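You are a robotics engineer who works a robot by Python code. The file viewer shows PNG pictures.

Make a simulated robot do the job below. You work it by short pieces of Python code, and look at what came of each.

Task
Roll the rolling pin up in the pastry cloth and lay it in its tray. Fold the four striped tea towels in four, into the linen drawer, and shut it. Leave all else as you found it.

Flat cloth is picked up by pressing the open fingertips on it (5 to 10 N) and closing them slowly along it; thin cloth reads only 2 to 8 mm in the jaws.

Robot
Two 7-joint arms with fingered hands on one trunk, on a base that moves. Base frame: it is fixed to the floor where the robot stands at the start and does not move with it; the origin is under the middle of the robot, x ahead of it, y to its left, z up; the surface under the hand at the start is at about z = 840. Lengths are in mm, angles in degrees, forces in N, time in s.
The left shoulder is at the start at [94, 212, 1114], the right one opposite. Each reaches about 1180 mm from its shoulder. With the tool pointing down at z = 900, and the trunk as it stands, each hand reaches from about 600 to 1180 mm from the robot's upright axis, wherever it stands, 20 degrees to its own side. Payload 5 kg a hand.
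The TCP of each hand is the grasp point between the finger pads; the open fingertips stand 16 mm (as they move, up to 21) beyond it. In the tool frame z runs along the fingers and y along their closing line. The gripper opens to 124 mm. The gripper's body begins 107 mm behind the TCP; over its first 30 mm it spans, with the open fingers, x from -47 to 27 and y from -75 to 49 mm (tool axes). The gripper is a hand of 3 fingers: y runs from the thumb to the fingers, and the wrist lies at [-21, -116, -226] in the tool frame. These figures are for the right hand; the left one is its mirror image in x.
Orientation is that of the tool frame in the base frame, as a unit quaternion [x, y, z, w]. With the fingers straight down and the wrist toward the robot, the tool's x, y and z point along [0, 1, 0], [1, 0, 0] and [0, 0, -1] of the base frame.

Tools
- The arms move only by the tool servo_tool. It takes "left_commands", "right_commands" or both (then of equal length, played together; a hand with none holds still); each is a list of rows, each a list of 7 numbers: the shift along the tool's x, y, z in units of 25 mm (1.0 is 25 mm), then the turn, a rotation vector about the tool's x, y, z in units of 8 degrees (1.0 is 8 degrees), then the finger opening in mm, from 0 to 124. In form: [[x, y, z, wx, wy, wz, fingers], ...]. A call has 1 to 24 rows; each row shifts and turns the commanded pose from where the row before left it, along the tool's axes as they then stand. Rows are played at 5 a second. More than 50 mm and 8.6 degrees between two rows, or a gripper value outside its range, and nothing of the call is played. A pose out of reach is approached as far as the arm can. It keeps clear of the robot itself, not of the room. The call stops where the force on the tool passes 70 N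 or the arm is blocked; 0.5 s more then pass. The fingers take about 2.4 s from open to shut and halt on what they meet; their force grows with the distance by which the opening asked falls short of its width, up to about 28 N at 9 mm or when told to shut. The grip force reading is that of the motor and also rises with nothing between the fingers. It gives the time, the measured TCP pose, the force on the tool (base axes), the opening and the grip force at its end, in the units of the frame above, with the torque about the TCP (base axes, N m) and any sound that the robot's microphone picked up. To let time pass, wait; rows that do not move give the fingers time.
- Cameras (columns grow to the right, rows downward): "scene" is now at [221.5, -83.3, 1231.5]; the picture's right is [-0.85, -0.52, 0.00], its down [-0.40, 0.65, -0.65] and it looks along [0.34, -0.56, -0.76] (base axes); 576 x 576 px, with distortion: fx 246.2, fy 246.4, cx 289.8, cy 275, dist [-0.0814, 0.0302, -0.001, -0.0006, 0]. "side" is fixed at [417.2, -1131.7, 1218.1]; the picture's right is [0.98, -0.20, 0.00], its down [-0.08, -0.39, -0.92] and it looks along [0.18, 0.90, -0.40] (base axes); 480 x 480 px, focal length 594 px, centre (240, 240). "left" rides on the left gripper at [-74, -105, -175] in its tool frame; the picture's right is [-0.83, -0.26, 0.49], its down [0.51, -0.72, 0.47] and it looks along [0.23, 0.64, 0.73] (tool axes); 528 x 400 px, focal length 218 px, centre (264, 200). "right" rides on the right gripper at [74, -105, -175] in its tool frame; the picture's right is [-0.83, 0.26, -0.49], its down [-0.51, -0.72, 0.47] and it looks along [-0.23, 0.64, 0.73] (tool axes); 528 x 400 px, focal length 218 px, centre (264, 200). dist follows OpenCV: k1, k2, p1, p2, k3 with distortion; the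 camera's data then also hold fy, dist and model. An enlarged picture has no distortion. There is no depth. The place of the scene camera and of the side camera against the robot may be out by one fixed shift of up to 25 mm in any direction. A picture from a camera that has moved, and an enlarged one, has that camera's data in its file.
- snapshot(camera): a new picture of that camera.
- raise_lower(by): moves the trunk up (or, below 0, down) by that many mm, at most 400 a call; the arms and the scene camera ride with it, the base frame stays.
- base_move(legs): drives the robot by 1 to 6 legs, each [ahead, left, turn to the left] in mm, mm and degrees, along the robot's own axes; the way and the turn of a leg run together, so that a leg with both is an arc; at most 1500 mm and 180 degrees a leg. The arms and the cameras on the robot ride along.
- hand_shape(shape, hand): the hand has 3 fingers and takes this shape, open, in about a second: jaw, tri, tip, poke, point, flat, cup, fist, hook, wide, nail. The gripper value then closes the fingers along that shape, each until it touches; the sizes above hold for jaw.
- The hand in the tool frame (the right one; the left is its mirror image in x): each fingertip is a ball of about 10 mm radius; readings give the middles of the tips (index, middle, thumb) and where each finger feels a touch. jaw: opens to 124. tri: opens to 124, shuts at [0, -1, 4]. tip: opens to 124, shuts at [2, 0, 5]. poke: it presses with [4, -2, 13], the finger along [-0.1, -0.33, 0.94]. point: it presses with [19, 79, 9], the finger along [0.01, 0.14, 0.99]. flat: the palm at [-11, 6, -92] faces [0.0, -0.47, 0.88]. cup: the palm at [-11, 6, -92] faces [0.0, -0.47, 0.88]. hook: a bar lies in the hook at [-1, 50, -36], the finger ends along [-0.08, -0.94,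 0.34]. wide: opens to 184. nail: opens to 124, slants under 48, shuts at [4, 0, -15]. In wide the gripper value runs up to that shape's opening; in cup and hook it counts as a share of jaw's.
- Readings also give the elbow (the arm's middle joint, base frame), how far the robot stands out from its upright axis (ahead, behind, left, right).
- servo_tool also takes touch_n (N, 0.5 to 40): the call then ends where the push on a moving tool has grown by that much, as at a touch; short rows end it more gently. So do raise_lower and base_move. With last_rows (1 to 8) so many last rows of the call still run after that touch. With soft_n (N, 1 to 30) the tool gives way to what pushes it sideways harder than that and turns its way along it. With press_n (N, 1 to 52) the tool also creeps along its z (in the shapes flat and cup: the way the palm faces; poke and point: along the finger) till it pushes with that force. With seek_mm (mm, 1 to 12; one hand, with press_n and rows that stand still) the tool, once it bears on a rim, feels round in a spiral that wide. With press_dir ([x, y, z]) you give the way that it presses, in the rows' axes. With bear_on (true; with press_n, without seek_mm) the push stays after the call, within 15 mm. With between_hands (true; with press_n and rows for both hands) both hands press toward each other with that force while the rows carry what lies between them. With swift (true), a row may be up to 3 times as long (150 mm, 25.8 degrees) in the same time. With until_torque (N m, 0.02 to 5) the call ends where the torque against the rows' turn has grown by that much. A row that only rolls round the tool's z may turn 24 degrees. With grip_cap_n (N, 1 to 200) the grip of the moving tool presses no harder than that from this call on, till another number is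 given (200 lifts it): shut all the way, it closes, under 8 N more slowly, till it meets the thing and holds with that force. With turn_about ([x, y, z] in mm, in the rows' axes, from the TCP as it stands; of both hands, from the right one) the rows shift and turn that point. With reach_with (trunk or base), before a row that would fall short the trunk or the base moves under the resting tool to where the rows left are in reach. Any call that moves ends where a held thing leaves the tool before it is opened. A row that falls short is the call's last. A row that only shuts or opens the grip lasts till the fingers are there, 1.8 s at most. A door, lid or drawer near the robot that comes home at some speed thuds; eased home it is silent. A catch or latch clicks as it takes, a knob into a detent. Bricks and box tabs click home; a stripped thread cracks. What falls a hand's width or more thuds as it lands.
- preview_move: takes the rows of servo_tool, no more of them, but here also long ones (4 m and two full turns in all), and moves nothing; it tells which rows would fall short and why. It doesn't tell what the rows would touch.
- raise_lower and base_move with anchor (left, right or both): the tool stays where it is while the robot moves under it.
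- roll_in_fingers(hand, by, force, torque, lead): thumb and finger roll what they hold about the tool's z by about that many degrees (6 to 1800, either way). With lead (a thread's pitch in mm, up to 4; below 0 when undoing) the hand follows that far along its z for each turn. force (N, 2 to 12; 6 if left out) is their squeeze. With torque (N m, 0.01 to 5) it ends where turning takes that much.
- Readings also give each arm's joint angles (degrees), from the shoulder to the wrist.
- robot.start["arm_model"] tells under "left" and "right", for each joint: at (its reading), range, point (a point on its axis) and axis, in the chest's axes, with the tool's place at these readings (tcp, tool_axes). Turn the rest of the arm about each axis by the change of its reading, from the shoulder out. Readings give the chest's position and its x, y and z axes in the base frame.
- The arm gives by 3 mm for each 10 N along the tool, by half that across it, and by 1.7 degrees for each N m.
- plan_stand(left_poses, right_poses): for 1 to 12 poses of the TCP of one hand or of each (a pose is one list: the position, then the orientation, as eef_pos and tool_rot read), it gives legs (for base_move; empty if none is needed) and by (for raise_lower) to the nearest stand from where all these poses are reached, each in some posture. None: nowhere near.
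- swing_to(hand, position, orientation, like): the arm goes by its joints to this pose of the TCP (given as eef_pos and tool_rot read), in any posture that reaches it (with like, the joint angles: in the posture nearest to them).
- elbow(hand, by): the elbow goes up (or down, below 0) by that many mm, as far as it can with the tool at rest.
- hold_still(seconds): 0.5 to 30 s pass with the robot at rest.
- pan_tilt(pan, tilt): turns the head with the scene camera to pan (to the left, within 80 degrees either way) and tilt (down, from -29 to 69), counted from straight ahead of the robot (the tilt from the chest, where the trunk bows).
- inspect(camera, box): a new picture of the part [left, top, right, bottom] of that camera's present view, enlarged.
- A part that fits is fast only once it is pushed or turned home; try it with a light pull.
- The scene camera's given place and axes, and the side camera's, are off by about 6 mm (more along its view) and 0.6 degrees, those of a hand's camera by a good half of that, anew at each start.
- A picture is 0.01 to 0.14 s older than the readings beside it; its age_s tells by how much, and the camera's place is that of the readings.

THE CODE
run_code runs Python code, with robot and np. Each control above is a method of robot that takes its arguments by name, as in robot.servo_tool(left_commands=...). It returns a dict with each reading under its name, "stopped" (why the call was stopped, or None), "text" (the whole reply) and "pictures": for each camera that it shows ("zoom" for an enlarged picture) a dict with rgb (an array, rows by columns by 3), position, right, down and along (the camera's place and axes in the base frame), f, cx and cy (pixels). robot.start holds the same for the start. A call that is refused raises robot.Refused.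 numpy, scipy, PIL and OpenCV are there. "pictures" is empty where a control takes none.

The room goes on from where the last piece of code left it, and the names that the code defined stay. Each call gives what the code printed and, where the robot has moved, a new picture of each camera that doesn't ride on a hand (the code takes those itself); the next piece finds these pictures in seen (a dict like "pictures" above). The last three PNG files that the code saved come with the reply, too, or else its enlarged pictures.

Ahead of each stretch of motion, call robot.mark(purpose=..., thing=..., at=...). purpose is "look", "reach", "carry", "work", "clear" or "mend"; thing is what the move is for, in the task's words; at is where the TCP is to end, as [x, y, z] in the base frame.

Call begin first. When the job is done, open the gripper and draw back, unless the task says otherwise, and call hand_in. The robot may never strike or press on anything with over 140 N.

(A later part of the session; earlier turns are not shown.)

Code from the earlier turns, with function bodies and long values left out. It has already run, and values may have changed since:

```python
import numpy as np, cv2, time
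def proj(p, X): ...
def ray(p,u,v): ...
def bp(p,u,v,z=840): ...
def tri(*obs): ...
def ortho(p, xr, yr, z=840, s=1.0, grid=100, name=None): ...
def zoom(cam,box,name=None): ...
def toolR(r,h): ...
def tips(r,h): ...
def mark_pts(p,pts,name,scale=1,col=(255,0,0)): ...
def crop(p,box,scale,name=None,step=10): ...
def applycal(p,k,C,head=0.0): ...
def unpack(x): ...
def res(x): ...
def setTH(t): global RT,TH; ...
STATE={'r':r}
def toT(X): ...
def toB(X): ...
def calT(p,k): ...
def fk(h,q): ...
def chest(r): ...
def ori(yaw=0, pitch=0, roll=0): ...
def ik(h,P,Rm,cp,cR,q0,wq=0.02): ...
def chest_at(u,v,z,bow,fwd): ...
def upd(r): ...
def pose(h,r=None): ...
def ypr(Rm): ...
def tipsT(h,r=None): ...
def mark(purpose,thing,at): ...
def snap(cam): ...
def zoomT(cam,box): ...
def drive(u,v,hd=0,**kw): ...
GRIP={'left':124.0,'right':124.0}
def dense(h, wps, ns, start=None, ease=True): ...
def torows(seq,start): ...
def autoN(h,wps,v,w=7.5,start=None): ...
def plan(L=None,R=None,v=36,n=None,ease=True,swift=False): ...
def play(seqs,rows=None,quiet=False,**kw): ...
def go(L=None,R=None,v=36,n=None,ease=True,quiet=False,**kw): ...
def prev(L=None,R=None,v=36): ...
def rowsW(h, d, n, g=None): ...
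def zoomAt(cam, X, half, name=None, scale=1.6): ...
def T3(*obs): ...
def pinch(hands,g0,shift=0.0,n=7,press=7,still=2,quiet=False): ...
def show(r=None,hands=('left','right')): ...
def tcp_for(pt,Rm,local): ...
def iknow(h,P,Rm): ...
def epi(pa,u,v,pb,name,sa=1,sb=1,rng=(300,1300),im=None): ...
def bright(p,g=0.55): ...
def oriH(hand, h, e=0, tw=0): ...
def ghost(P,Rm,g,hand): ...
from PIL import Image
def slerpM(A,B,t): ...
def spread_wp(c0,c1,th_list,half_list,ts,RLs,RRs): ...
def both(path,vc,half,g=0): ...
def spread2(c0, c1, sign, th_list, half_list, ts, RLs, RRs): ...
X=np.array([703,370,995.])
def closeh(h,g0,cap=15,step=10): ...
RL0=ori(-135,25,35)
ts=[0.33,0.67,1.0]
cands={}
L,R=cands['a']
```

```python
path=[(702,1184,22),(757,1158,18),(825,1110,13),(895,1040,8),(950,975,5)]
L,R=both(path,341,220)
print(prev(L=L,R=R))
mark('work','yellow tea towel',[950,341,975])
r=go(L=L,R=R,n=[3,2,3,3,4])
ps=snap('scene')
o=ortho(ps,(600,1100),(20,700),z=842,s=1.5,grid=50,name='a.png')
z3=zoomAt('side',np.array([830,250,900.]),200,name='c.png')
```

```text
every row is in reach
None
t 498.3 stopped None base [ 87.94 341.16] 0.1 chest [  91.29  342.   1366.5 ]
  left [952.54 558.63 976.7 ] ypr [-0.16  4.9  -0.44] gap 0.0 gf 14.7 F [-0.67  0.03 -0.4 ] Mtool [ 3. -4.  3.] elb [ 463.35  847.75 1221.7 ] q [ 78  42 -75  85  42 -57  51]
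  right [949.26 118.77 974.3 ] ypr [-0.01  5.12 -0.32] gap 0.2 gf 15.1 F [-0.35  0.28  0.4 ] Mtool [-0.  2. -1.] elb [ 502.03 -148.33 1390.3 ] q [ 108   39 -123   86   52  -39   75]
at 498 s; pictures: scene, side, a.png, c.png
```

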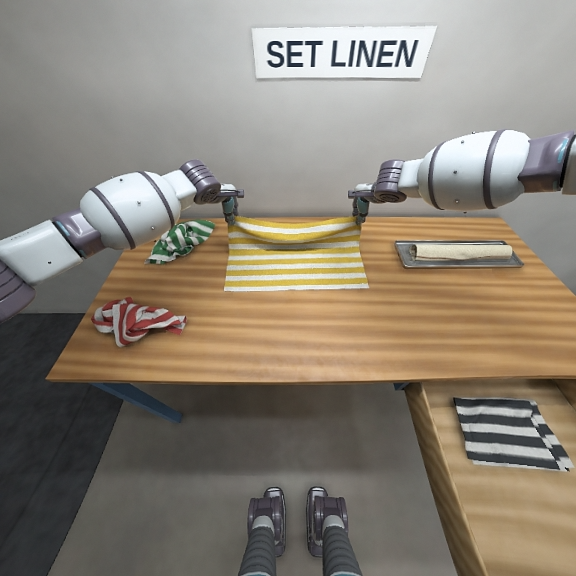

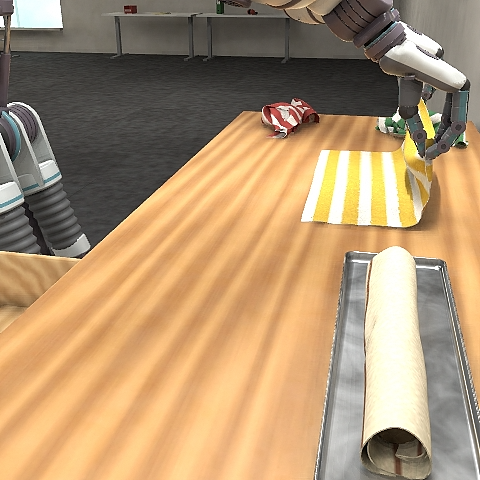

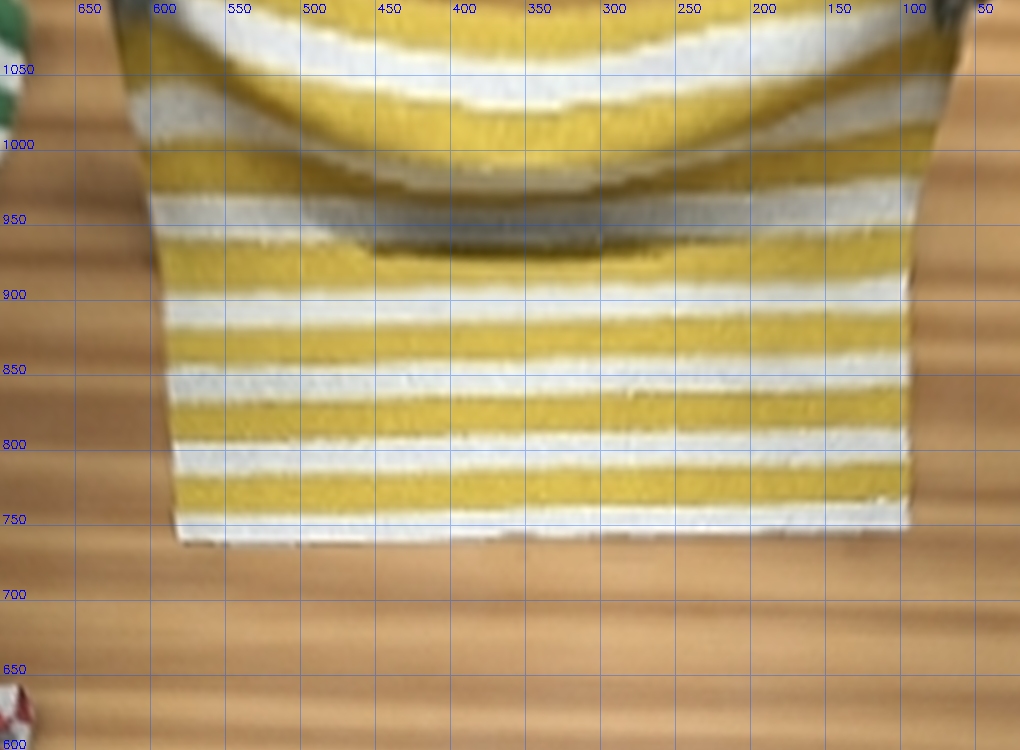

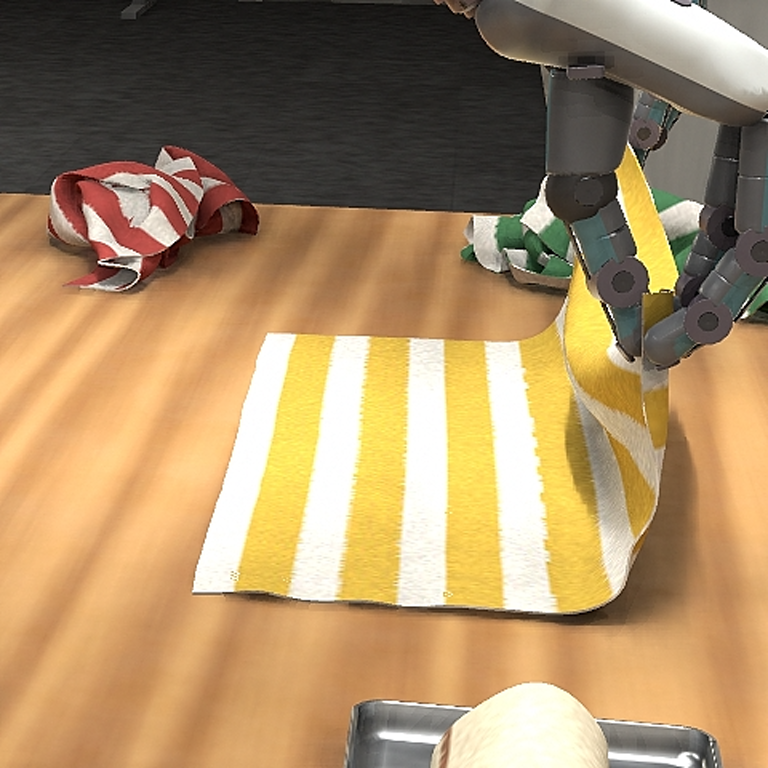

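```python
def both2(path,vL,vR,dL=0,dR=0,g=0):
    L=[(np.array([u+dL,vL,z],float),ori(0,p),g) for u,z,p in path]
    R=[(np.array([u+dR,vR,z],float),ori(0,p),g) for u,z,p in path]
    return L,R
path=[(922,982,8),(865,965,13),(811,922,18),(770,880,21),(762,869,22)]
L,R=both2(path,559,117,-4,4)
print(prev(L=L,R=R))
mark('work','yellow tea towel',[762,338,869])
r=go(L=L,R=R,n=[2,3,3,3,2])
ps=snap('scene')
o=ortho(ps,(600,1100),(20,700),z=845,s=1.5,grid=50,name='a.png')
z3=zoomAt('side',np.array([820,200,870.]),150,name='c.png')
```

```text
every row is in reach
None
t 502.0 stopped None base [ 87.94 341.16] 0.1 chest [  91.46  341.86 1366.7 ]
  left [755.85 559.07 870.3 ] ypr [ 0.2  22.07  0.07] gap 0.0 gf 14.8 F [ 0.17 -0.14  0.6 ] Mtool [-1. -2.  1.] elb [ 319.95  928.4  1148.4 ] q [ 54  56 -76 114  -5 -57  85]
  right [764.79 118.08 870.6 ] ypr [-0.22 21.69  0.24] gap 0.2 gf 14.5 F [ 0.81 -0.84 -0.2 ] Mtool [2. 3. 1.] elb [ 408.72 -236.72 1280.7 ] q [  89   54 -119  113   -6  -58  110]
at 503 s; pictures: scene, side, a.png, c.png
```

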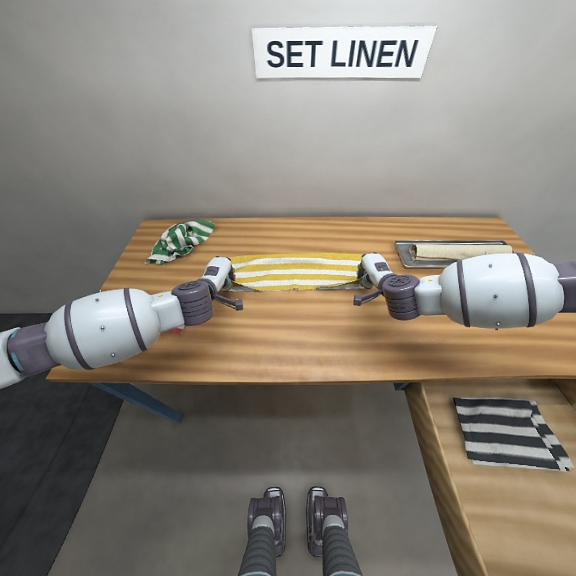

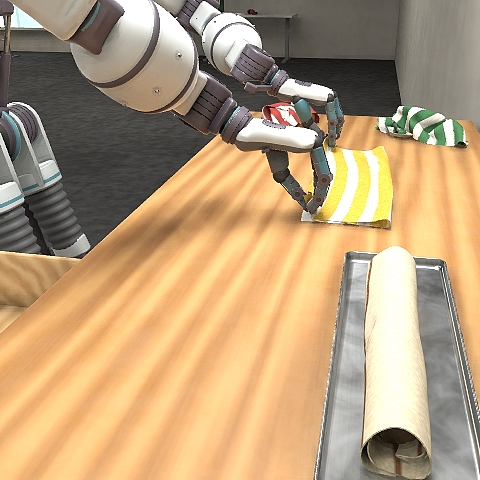

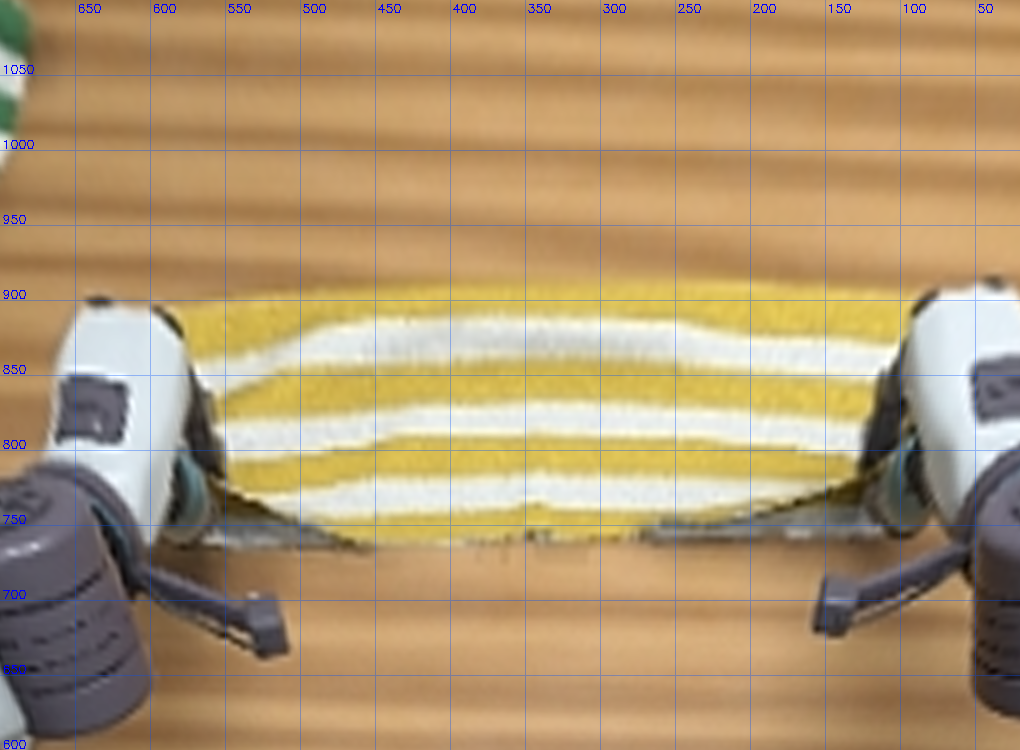

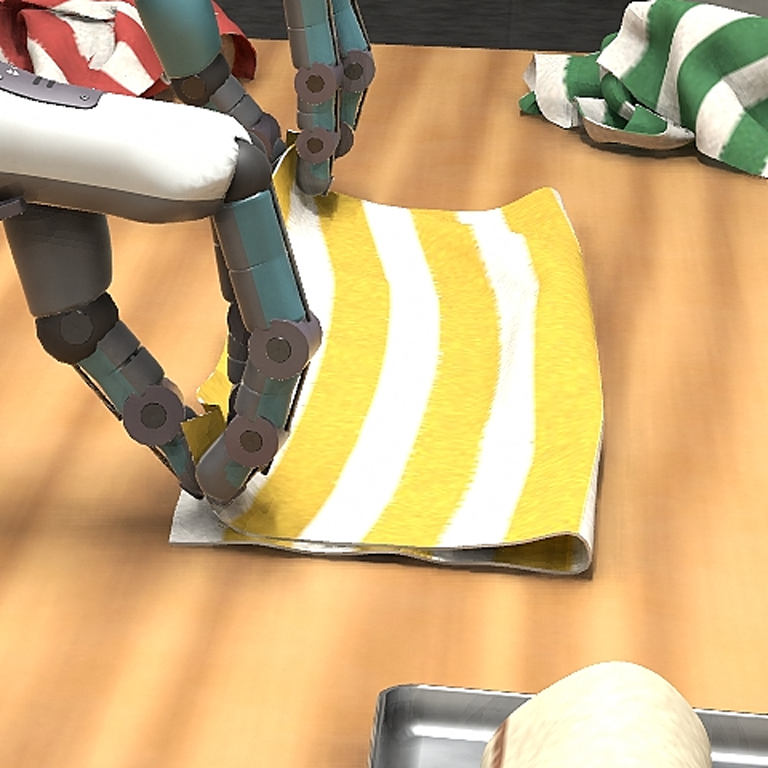

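```python
L=[(np.array([755,559,869.]),ori(0,22),26),(np.array([741,567,885.]),ori(0,22),36),(np.array([733,595,950.]),ori(-8,20),40),(np.array([738,640,1020.]),ori(-20,20),40)]
R=[(np.array([764,117,869.]),ori(0,22),26),(np.array([750,110,885.]),ori(0,22),36),(np.array([762,160,945.]),ori(25,15),60),(np.array([818,345,915.]),ori(90,0),90)]
print(prev(L=L,R=R))
mark('clear','yellow tea towel',[738,640,1020])
r=go(L=L[:3],R=R[:3],n=[3,2,4],quiet=True)
mark('reach','yellow tea towel, middle',[818,345,915])
r=go(L=L[3:],R=R[3:],n=[9])
ps=snap('scene')
o=ortho(ps,(600,1100),(20,700),z=846,s=1.5,grid=50,name='a.png')
z3=zoomAt('side',np.array([820,250,870.]),150,name='c.png')
```

```text
every row is in reach
None
t 508.2 stopped None base [ 87.94 341.16] 0.1 chest [  92.25  340.57 1367.1 ]
  left [ 738.09  640.26 1021.5 ] ypr [-20.    20.01  -0.62] gap 37.7 gf 0.0 F [ 0.35 -0.28  0.7 ] Mtool [ 1.  2. -0.] elb [ 249.23 1008.56 1291.7 ] q [ 71  76 -79 120  32 -31  53]
  right [817.74 347.55 916.8 ] ypr [90.35  0.07  0.25] gap 89.7 gf 0.0 F [-0.14 -0.17  0.5 ] Mtool [-1.  0.  1.] elb [ 572.38   28.03 1429.2 ] q [ 113   15 -144   76   -3   33   88]
at 508 s; pictures: scene, side, a.png, c.png
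```

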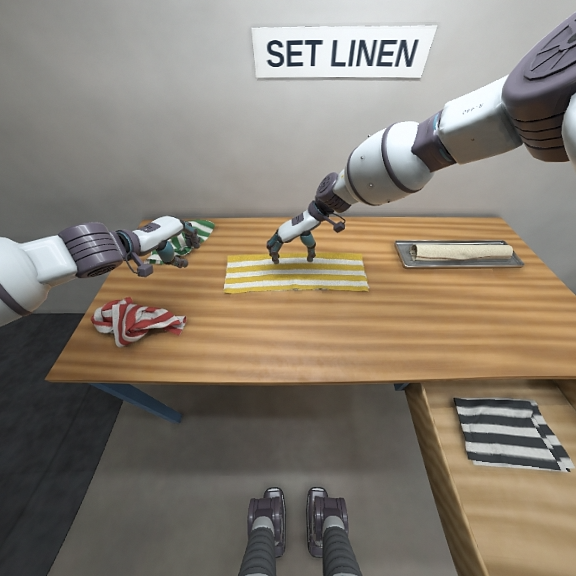

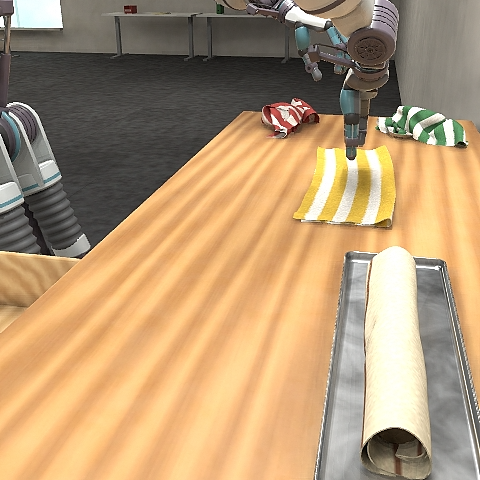

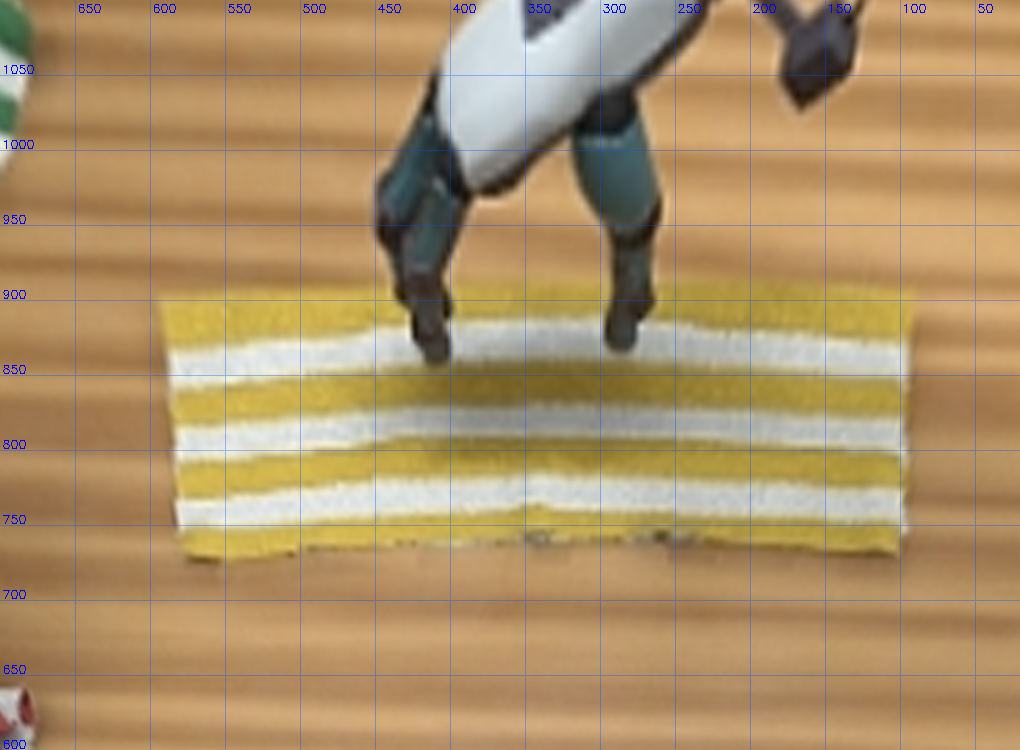

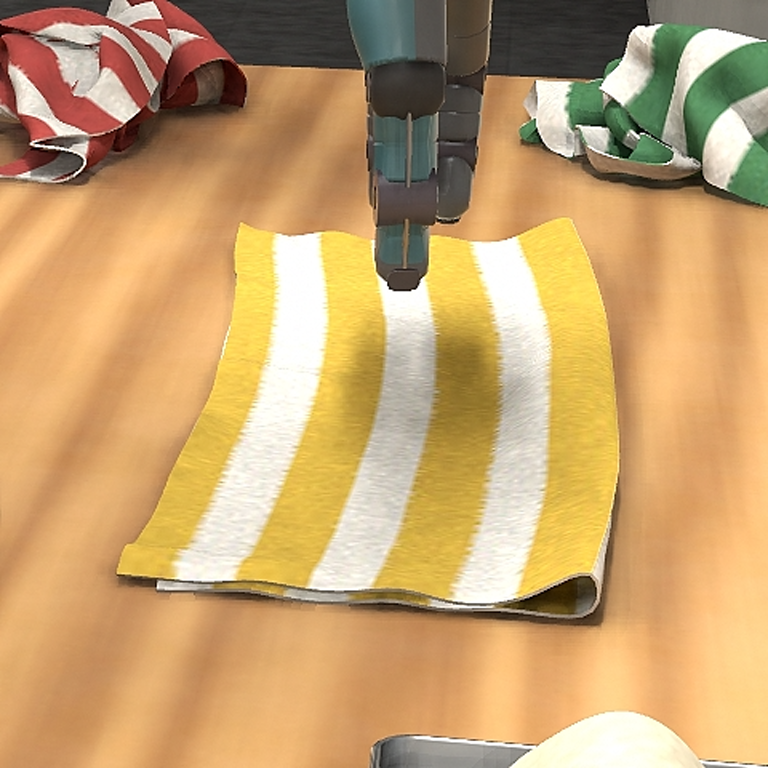

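```python
Rall=[(np.array([818,347,858.]),ori(90,0),0),(np.array([812,340,1120.]),ori(90,0),0),(np.array([680,60,1130.]),ori(90,0),0),(np.array([480,-170,1130.]),ori(90,-3),0),(np.array([200,-350,1115.]),ori(90,-5),0),(np.array([160,-400,985.]),ori(90,-5),0),(np.array([160,-295,845.]),ori(90,-10),0),(np.array([160,-162,711.]),ori(90,-16),0)]
print(prev(R=Rall,v=110))
```

```text
every row is in reach
None
at 508 s; pictures: scene, side
```

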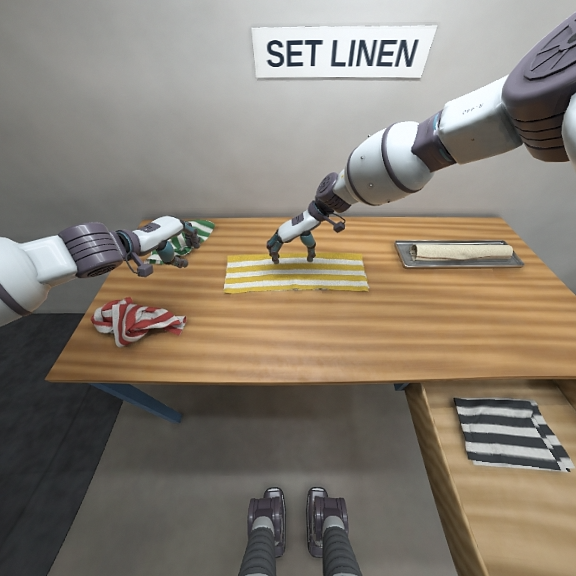

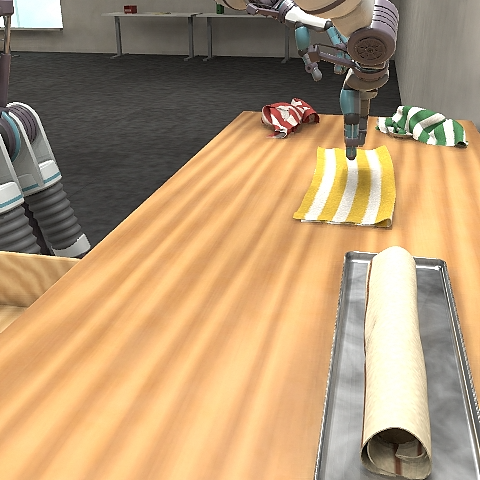

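```python
mark('reach','yellow tea towel, middle',[818,347,858])
r=go(R=[(np.array([818,347,863.]),ori(90,0),90)],n=[4],quiet=True)
mark('work','yellow tea towel, second fold',[818,347,858])
r=pinch(['right'],90,n=12,press=7,still=3)
print(STATE['r']['right_fingertips'])
z3=zoomAt('side',np.array([820,320,870.]),130,name='c.png')
z1=zoomAt('scene',np.array([820,343,860.]),260,name='a.png')
za=zoomAt('right',pose('right')[0],90,name='b.png')
```

```text
t 515.2 stopped None base [ 87.94 341.16] 0.1 chest [  89.97  341.52 1366.3 ]
  right [818.73 346.79 855.6 ] ypr [89.76  0.22  0.05] gap 16.5 gf 14.9 F [0.76 1.98 6.3 ] Mtool [-10.   7.   1.] elb [ 571.79    4.78 1352.7 ] q [ 103   18 -134   71  -20   33   96]
    left_mean force [-0.02, 0.07, -0.02]
    right_mean force [0.19, 0.61, 5.73]
[[8.4, 13.5, 3.3], [-15.5, 14.9, 2.9], [0.3, -7.5, 0.7]]
at 515 s; pictures: scene, side, c.png, a.png, b.png
```

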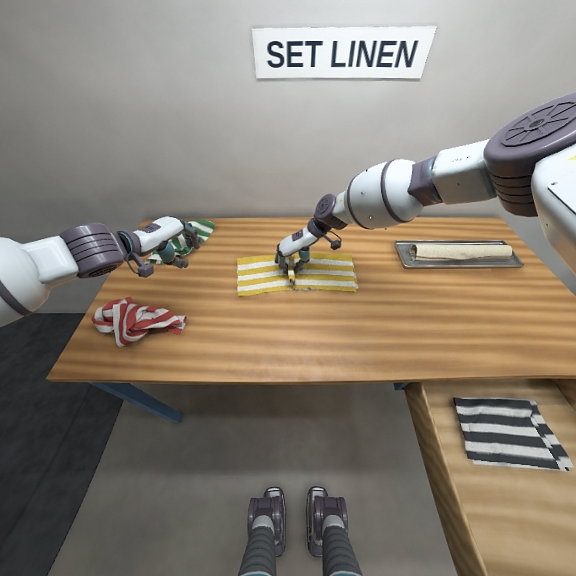

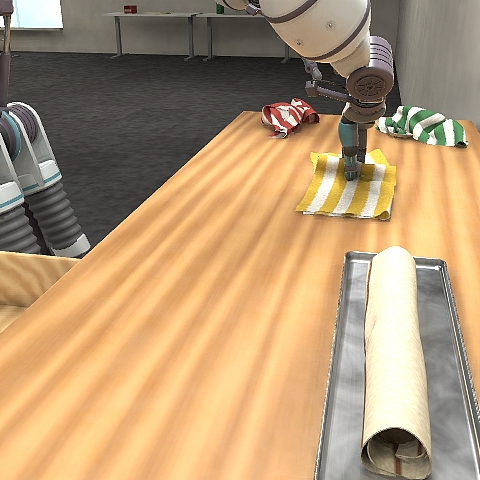

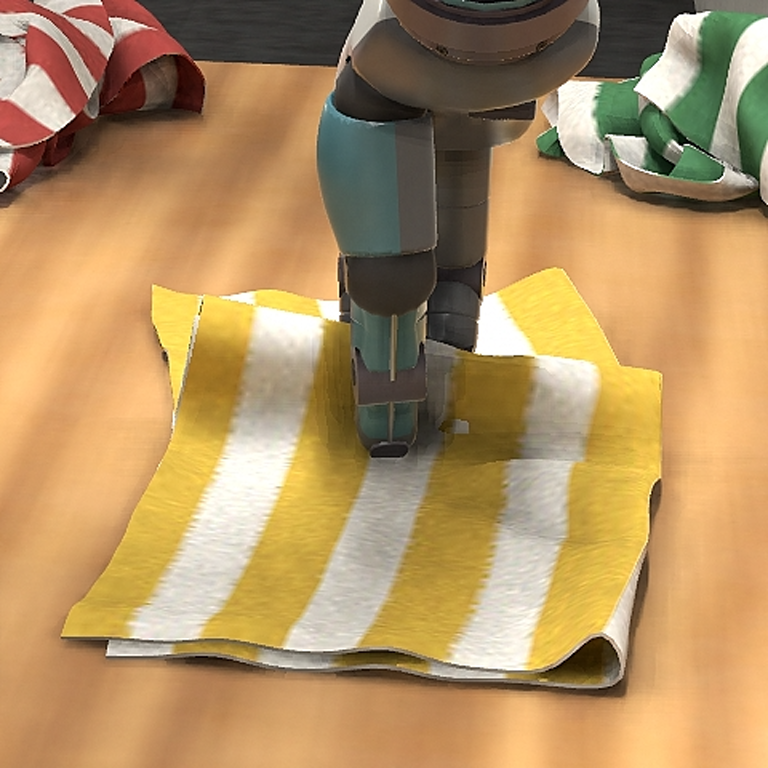

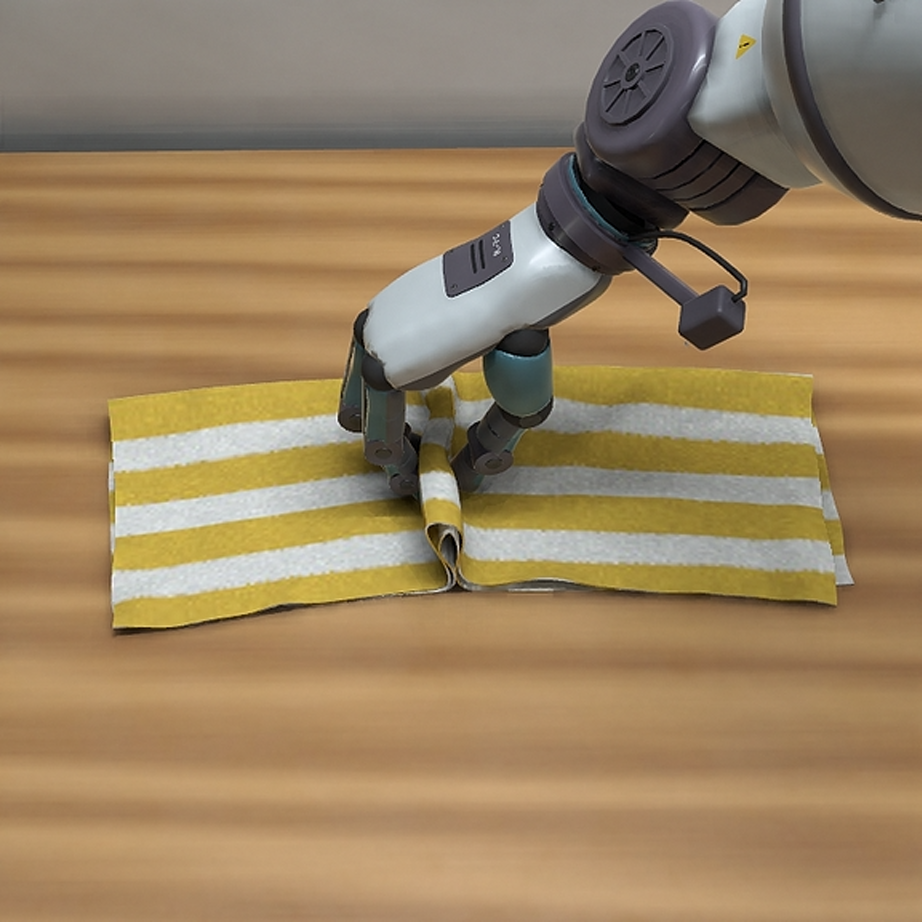

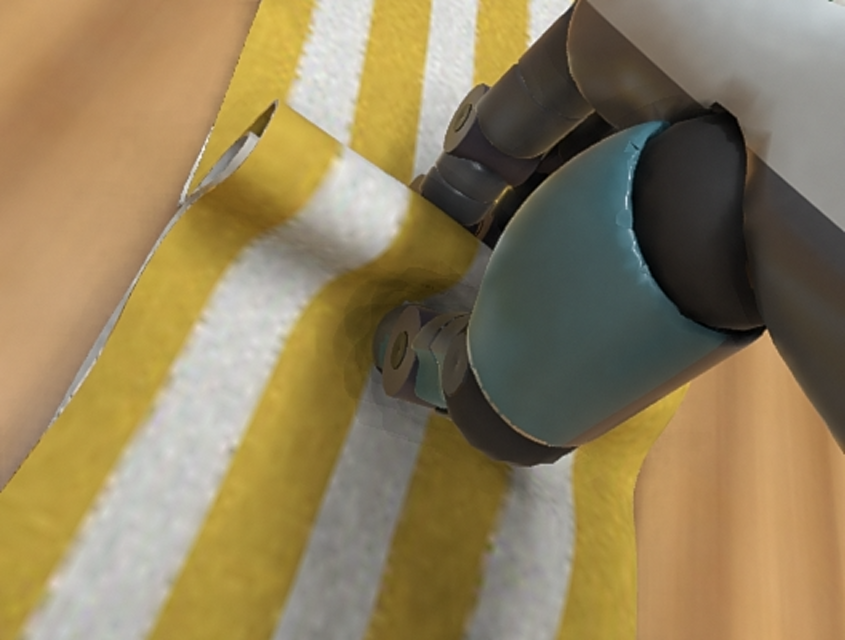

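```python
mark('work','yellow tea towel, second fold',[812,340,1120])
r=go(R=[(np.array([818,347,900.]),ori(90,0),0),(np.array([816,345,1060.]),ori(90,0),0),(np.array([812,340,1120.]),ori(90,0),0)],n=[3,6,3])
print(STATE['r']['right_fingertips'])
z3=zoomAt('side',np.array([812,340,1000.]),160,name='c.png')
z1=zoomAt('scene',np.array([812,340,1000.]),170,name='a.png')
za=zoomAt('left',np.array([812,340,1010.]),150,name='b.png')
```

```text
t 518.3 stopped None base [ 87.94 341.16] 0.1 chest [  90.15  342.59 1366.3 ]
  right [ 811.58  340.98 1114.6 ] ypr [90.35 -0.56 -0.12] gap 8.2 gf 15.3 F [ 0.1   0.26 -0.7 ] Mtool [-3. -2.  5.] elb [ 529.73  -43.61 1517.4 ] q [ 124   25 -130   84  -27   43  113]
[[9.7, 11.5, 4.1], [-15.8, 13.3, 3.9], [1.2, -7.6, 1.8]]
at 520 s; pictures: scene, side, c.png, a.png, b.png
```

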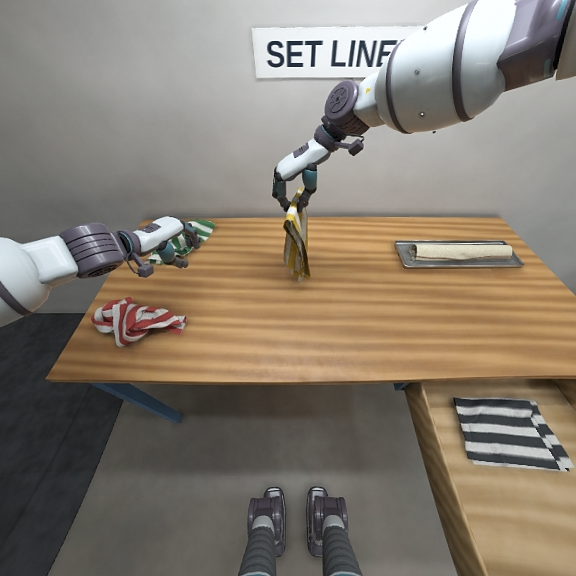

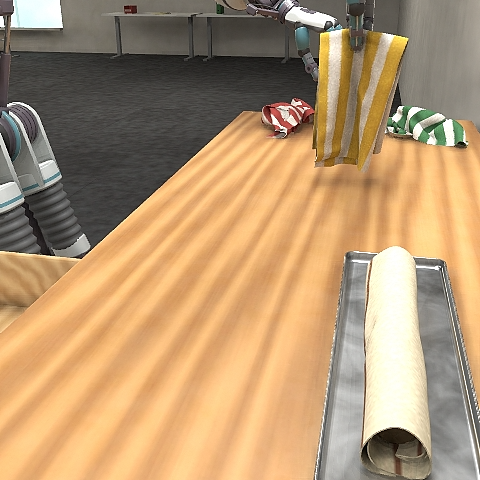

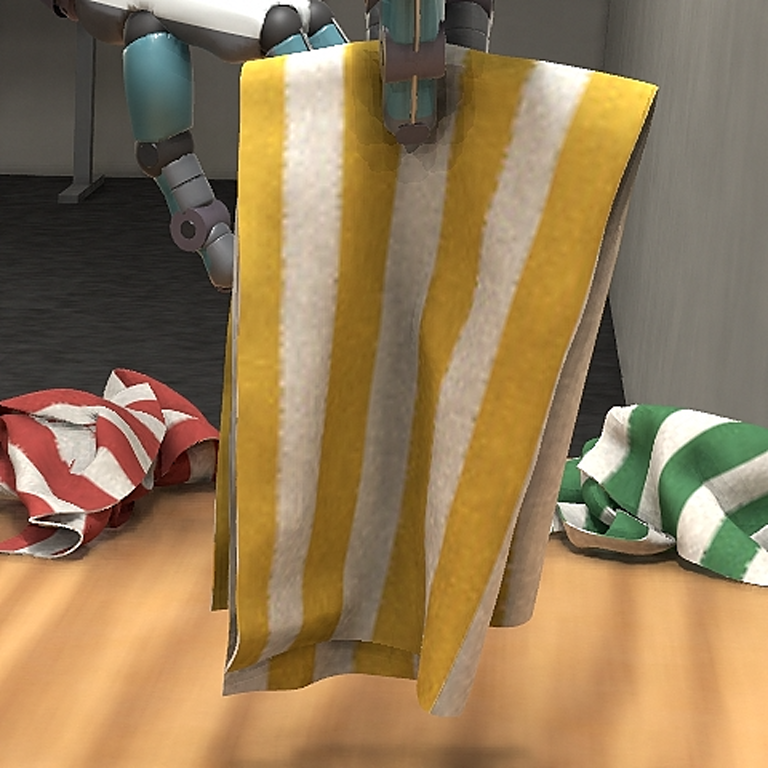

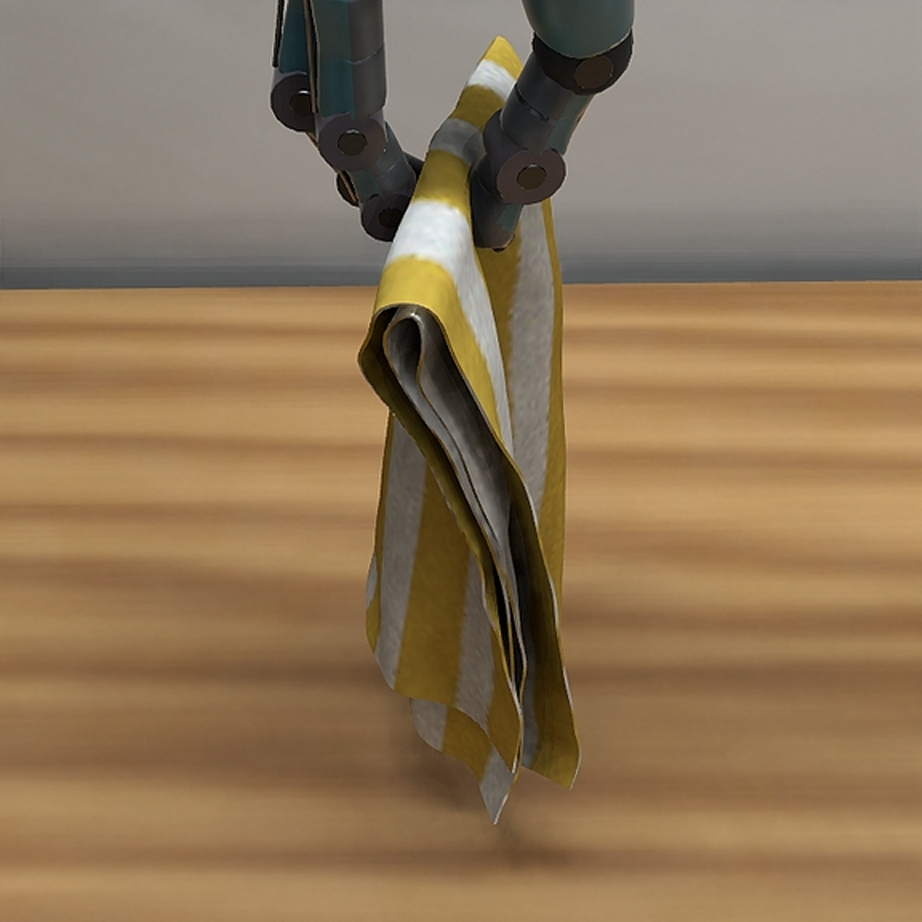

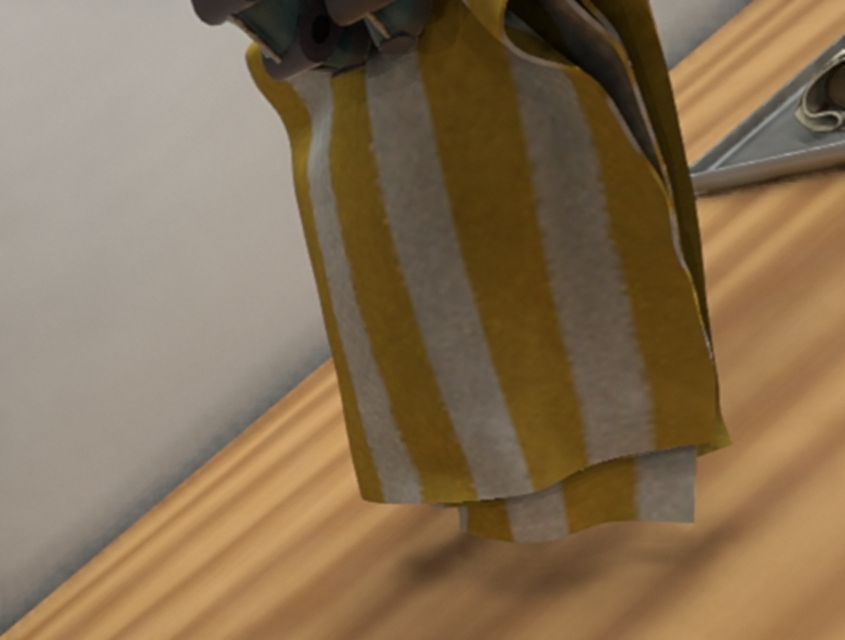

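```python
R=[(np.array([680,60,1130.]),ori(90,0),0),(np.array([480,-170,1130.]),ori(90,-3),0),(np.array([215,-340,1115.]),ori(90,-5),0),(np.array([163,-395,1050.]),ori(90,-5),0),(np.array([160,-410,960.]),ori(90,-5),0)]
print(prev(R=R))
mark('carry','yellow tea towel into linen drawer',[160,-410,960])
r=go(R=R,n=[7,7,7,3,4])
pr=snap('right'); Image.fromarray(pr['rgb']).resize((1056,800)).save('b.png')
```

```text
every row is in reach
None
t 529.7 stopped None base [ 87.94 341.16] 0.1 chest [  91.12  341.16 1366.7 ]
  right [ 155.01 -408.14  959.8 ] ypr [89.5  -4.75  0.26] gap 8.2 gf 15.0 F [-0.22  0.01 -0.1 ] Mtool [-1. -2.  2.] elb [-161.53 -266.11 1348.5 ] q [ 102  129 -111   98  -66   88   55]
at 530 s; pictures: scene, side, b.png
```

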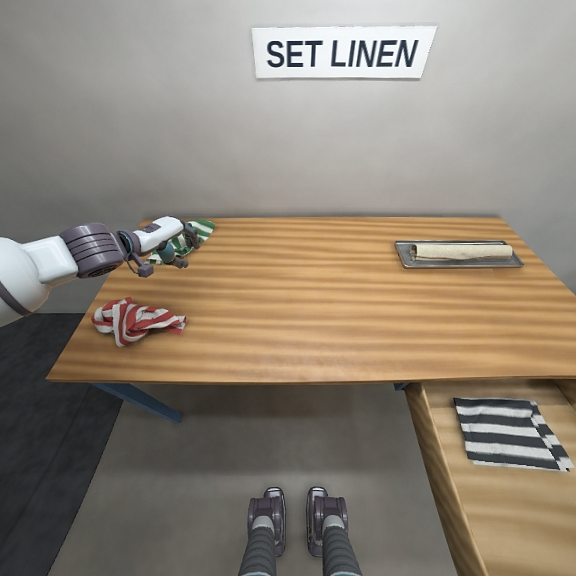

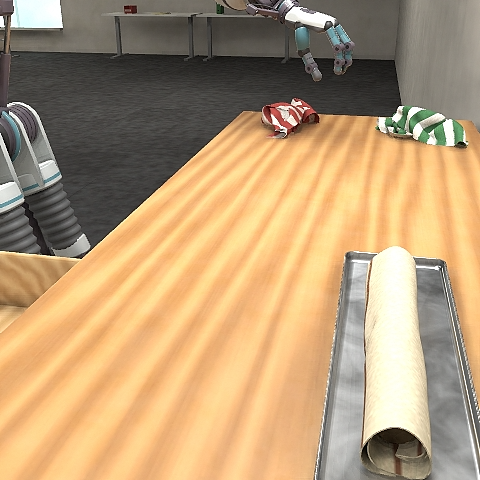

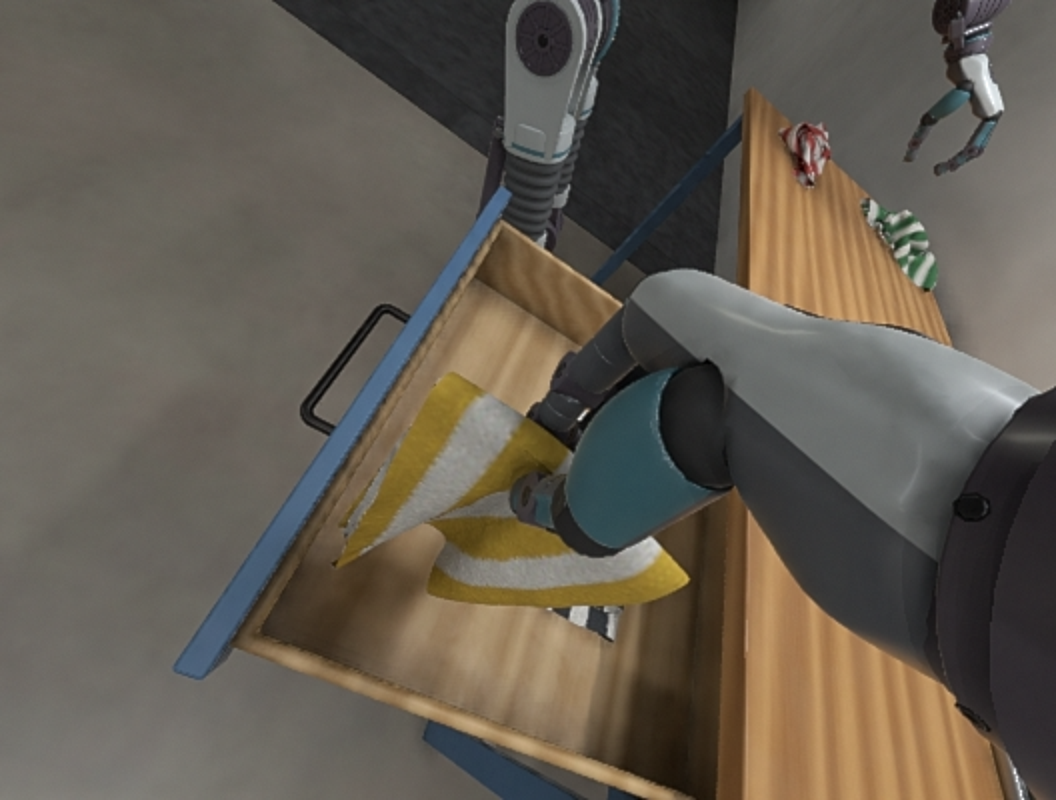

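```python
print(bp(pr,335/2,567/2,738), bp(pr,430/2,590/2,735), bp(pr,262/2,634/2,679))
path=[(-408,932,-5),(-396,909,-6),(-355,875,-8),(-295,820,-10),(-235,760,-13),(-193,722,-15),(-178,711,-16)]
R=[(np.array([162,v,z],float),ori(90,p),0) for v,z,p in path]
print(prev(R=R))
mark('carry','yellow tea towel into linen drawer',[162,-178,711])
r=go(R=R,n=[2,1,2,3,3,3,2])
pr=snap('right'); Image.fromarray(pr['rgb']).resize((1056,800)).save('b.png')
```

```text
[  98.32 -450.42  738.  ] [ 179.84 -436.79  735.  ] [  75.54 -510.04  679.  ]
every row is in reach
None
t 536.3 stopped None base [ 87.85 341.12] 0.1 chest [  90.71  341.08 1366.9 ]
  right [ 163.6  -176.41  709.8 ] ypr [ 90.33 -15.86  -0.03] gap 8.1 gf 14.8 F [-0.34 -0.7  -0.4 ] Mtool [-1. -5. -1.] elb [  31.07 -344.66 1358.3 ] q [  82  101 -144  117  -93   20   91]
at 536 s; pictures: scene, side, b.png
```

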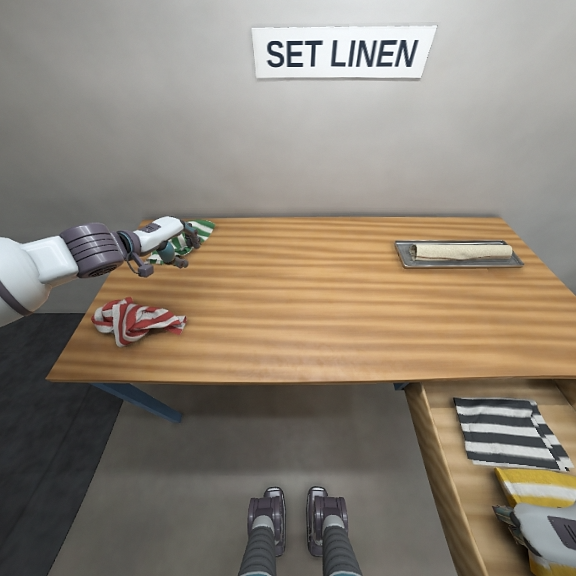

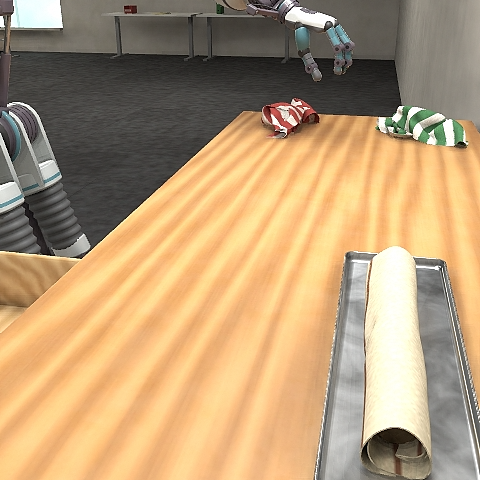

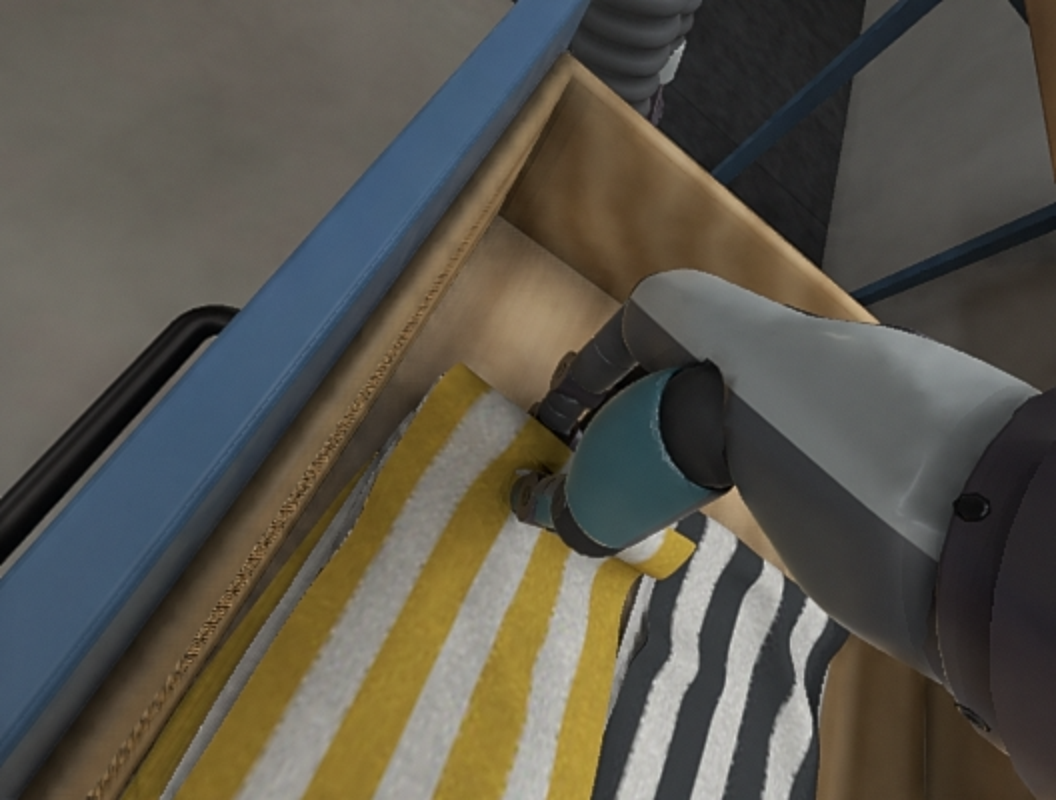

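```python
R=[(np.array([162,-175,710.]),ori(90,-16),28),(np.array([162,-158,716.]),ori(90,-16),48),(np.array([165,-135,760.]),ori(90,-14),48),(np.array([200,-170,900.]),ori(88,-10),44),(np.array([280,-230,1000.]),ori(85,-5),44)]
print(prev(R=R))
mark('clear','yellow tea towel',[280,-230,1000])
r=go(R=R,n=[3,2,2,4,4])
pr=snap('right'); Image.fromarray(pr['rgb']).resize((1056,800)).save('a.png')
o=ortho(pr,(40,480),(-520,0),z=686,s=2,grid=50,name='b.png')
ps=snap('scene'); o=ortho(ps,(40,480),(-520,0),z=686,s=2,grid=50,name='c.png')
```

```text
every row is in reach
None
t 540.0 stopped None base [ 87.98 341.07] 0.1 chest [  91.5   340.78 1366.1 ]
  right [ 280.43 -231.56 1001.6 ] ypr [85.13 -5.26  0.19] gap 43.6 gf 0.1 F [ 0.61 -0.39 -0.4 ] Mtool [ 2.  5. -2.] elb [ -83.32 -296.96 1471.4 ] q [ 72 122 -92 122 -55  61  76]
at 540 s; pictures: scene, side, a.png, b.png, c.png
```

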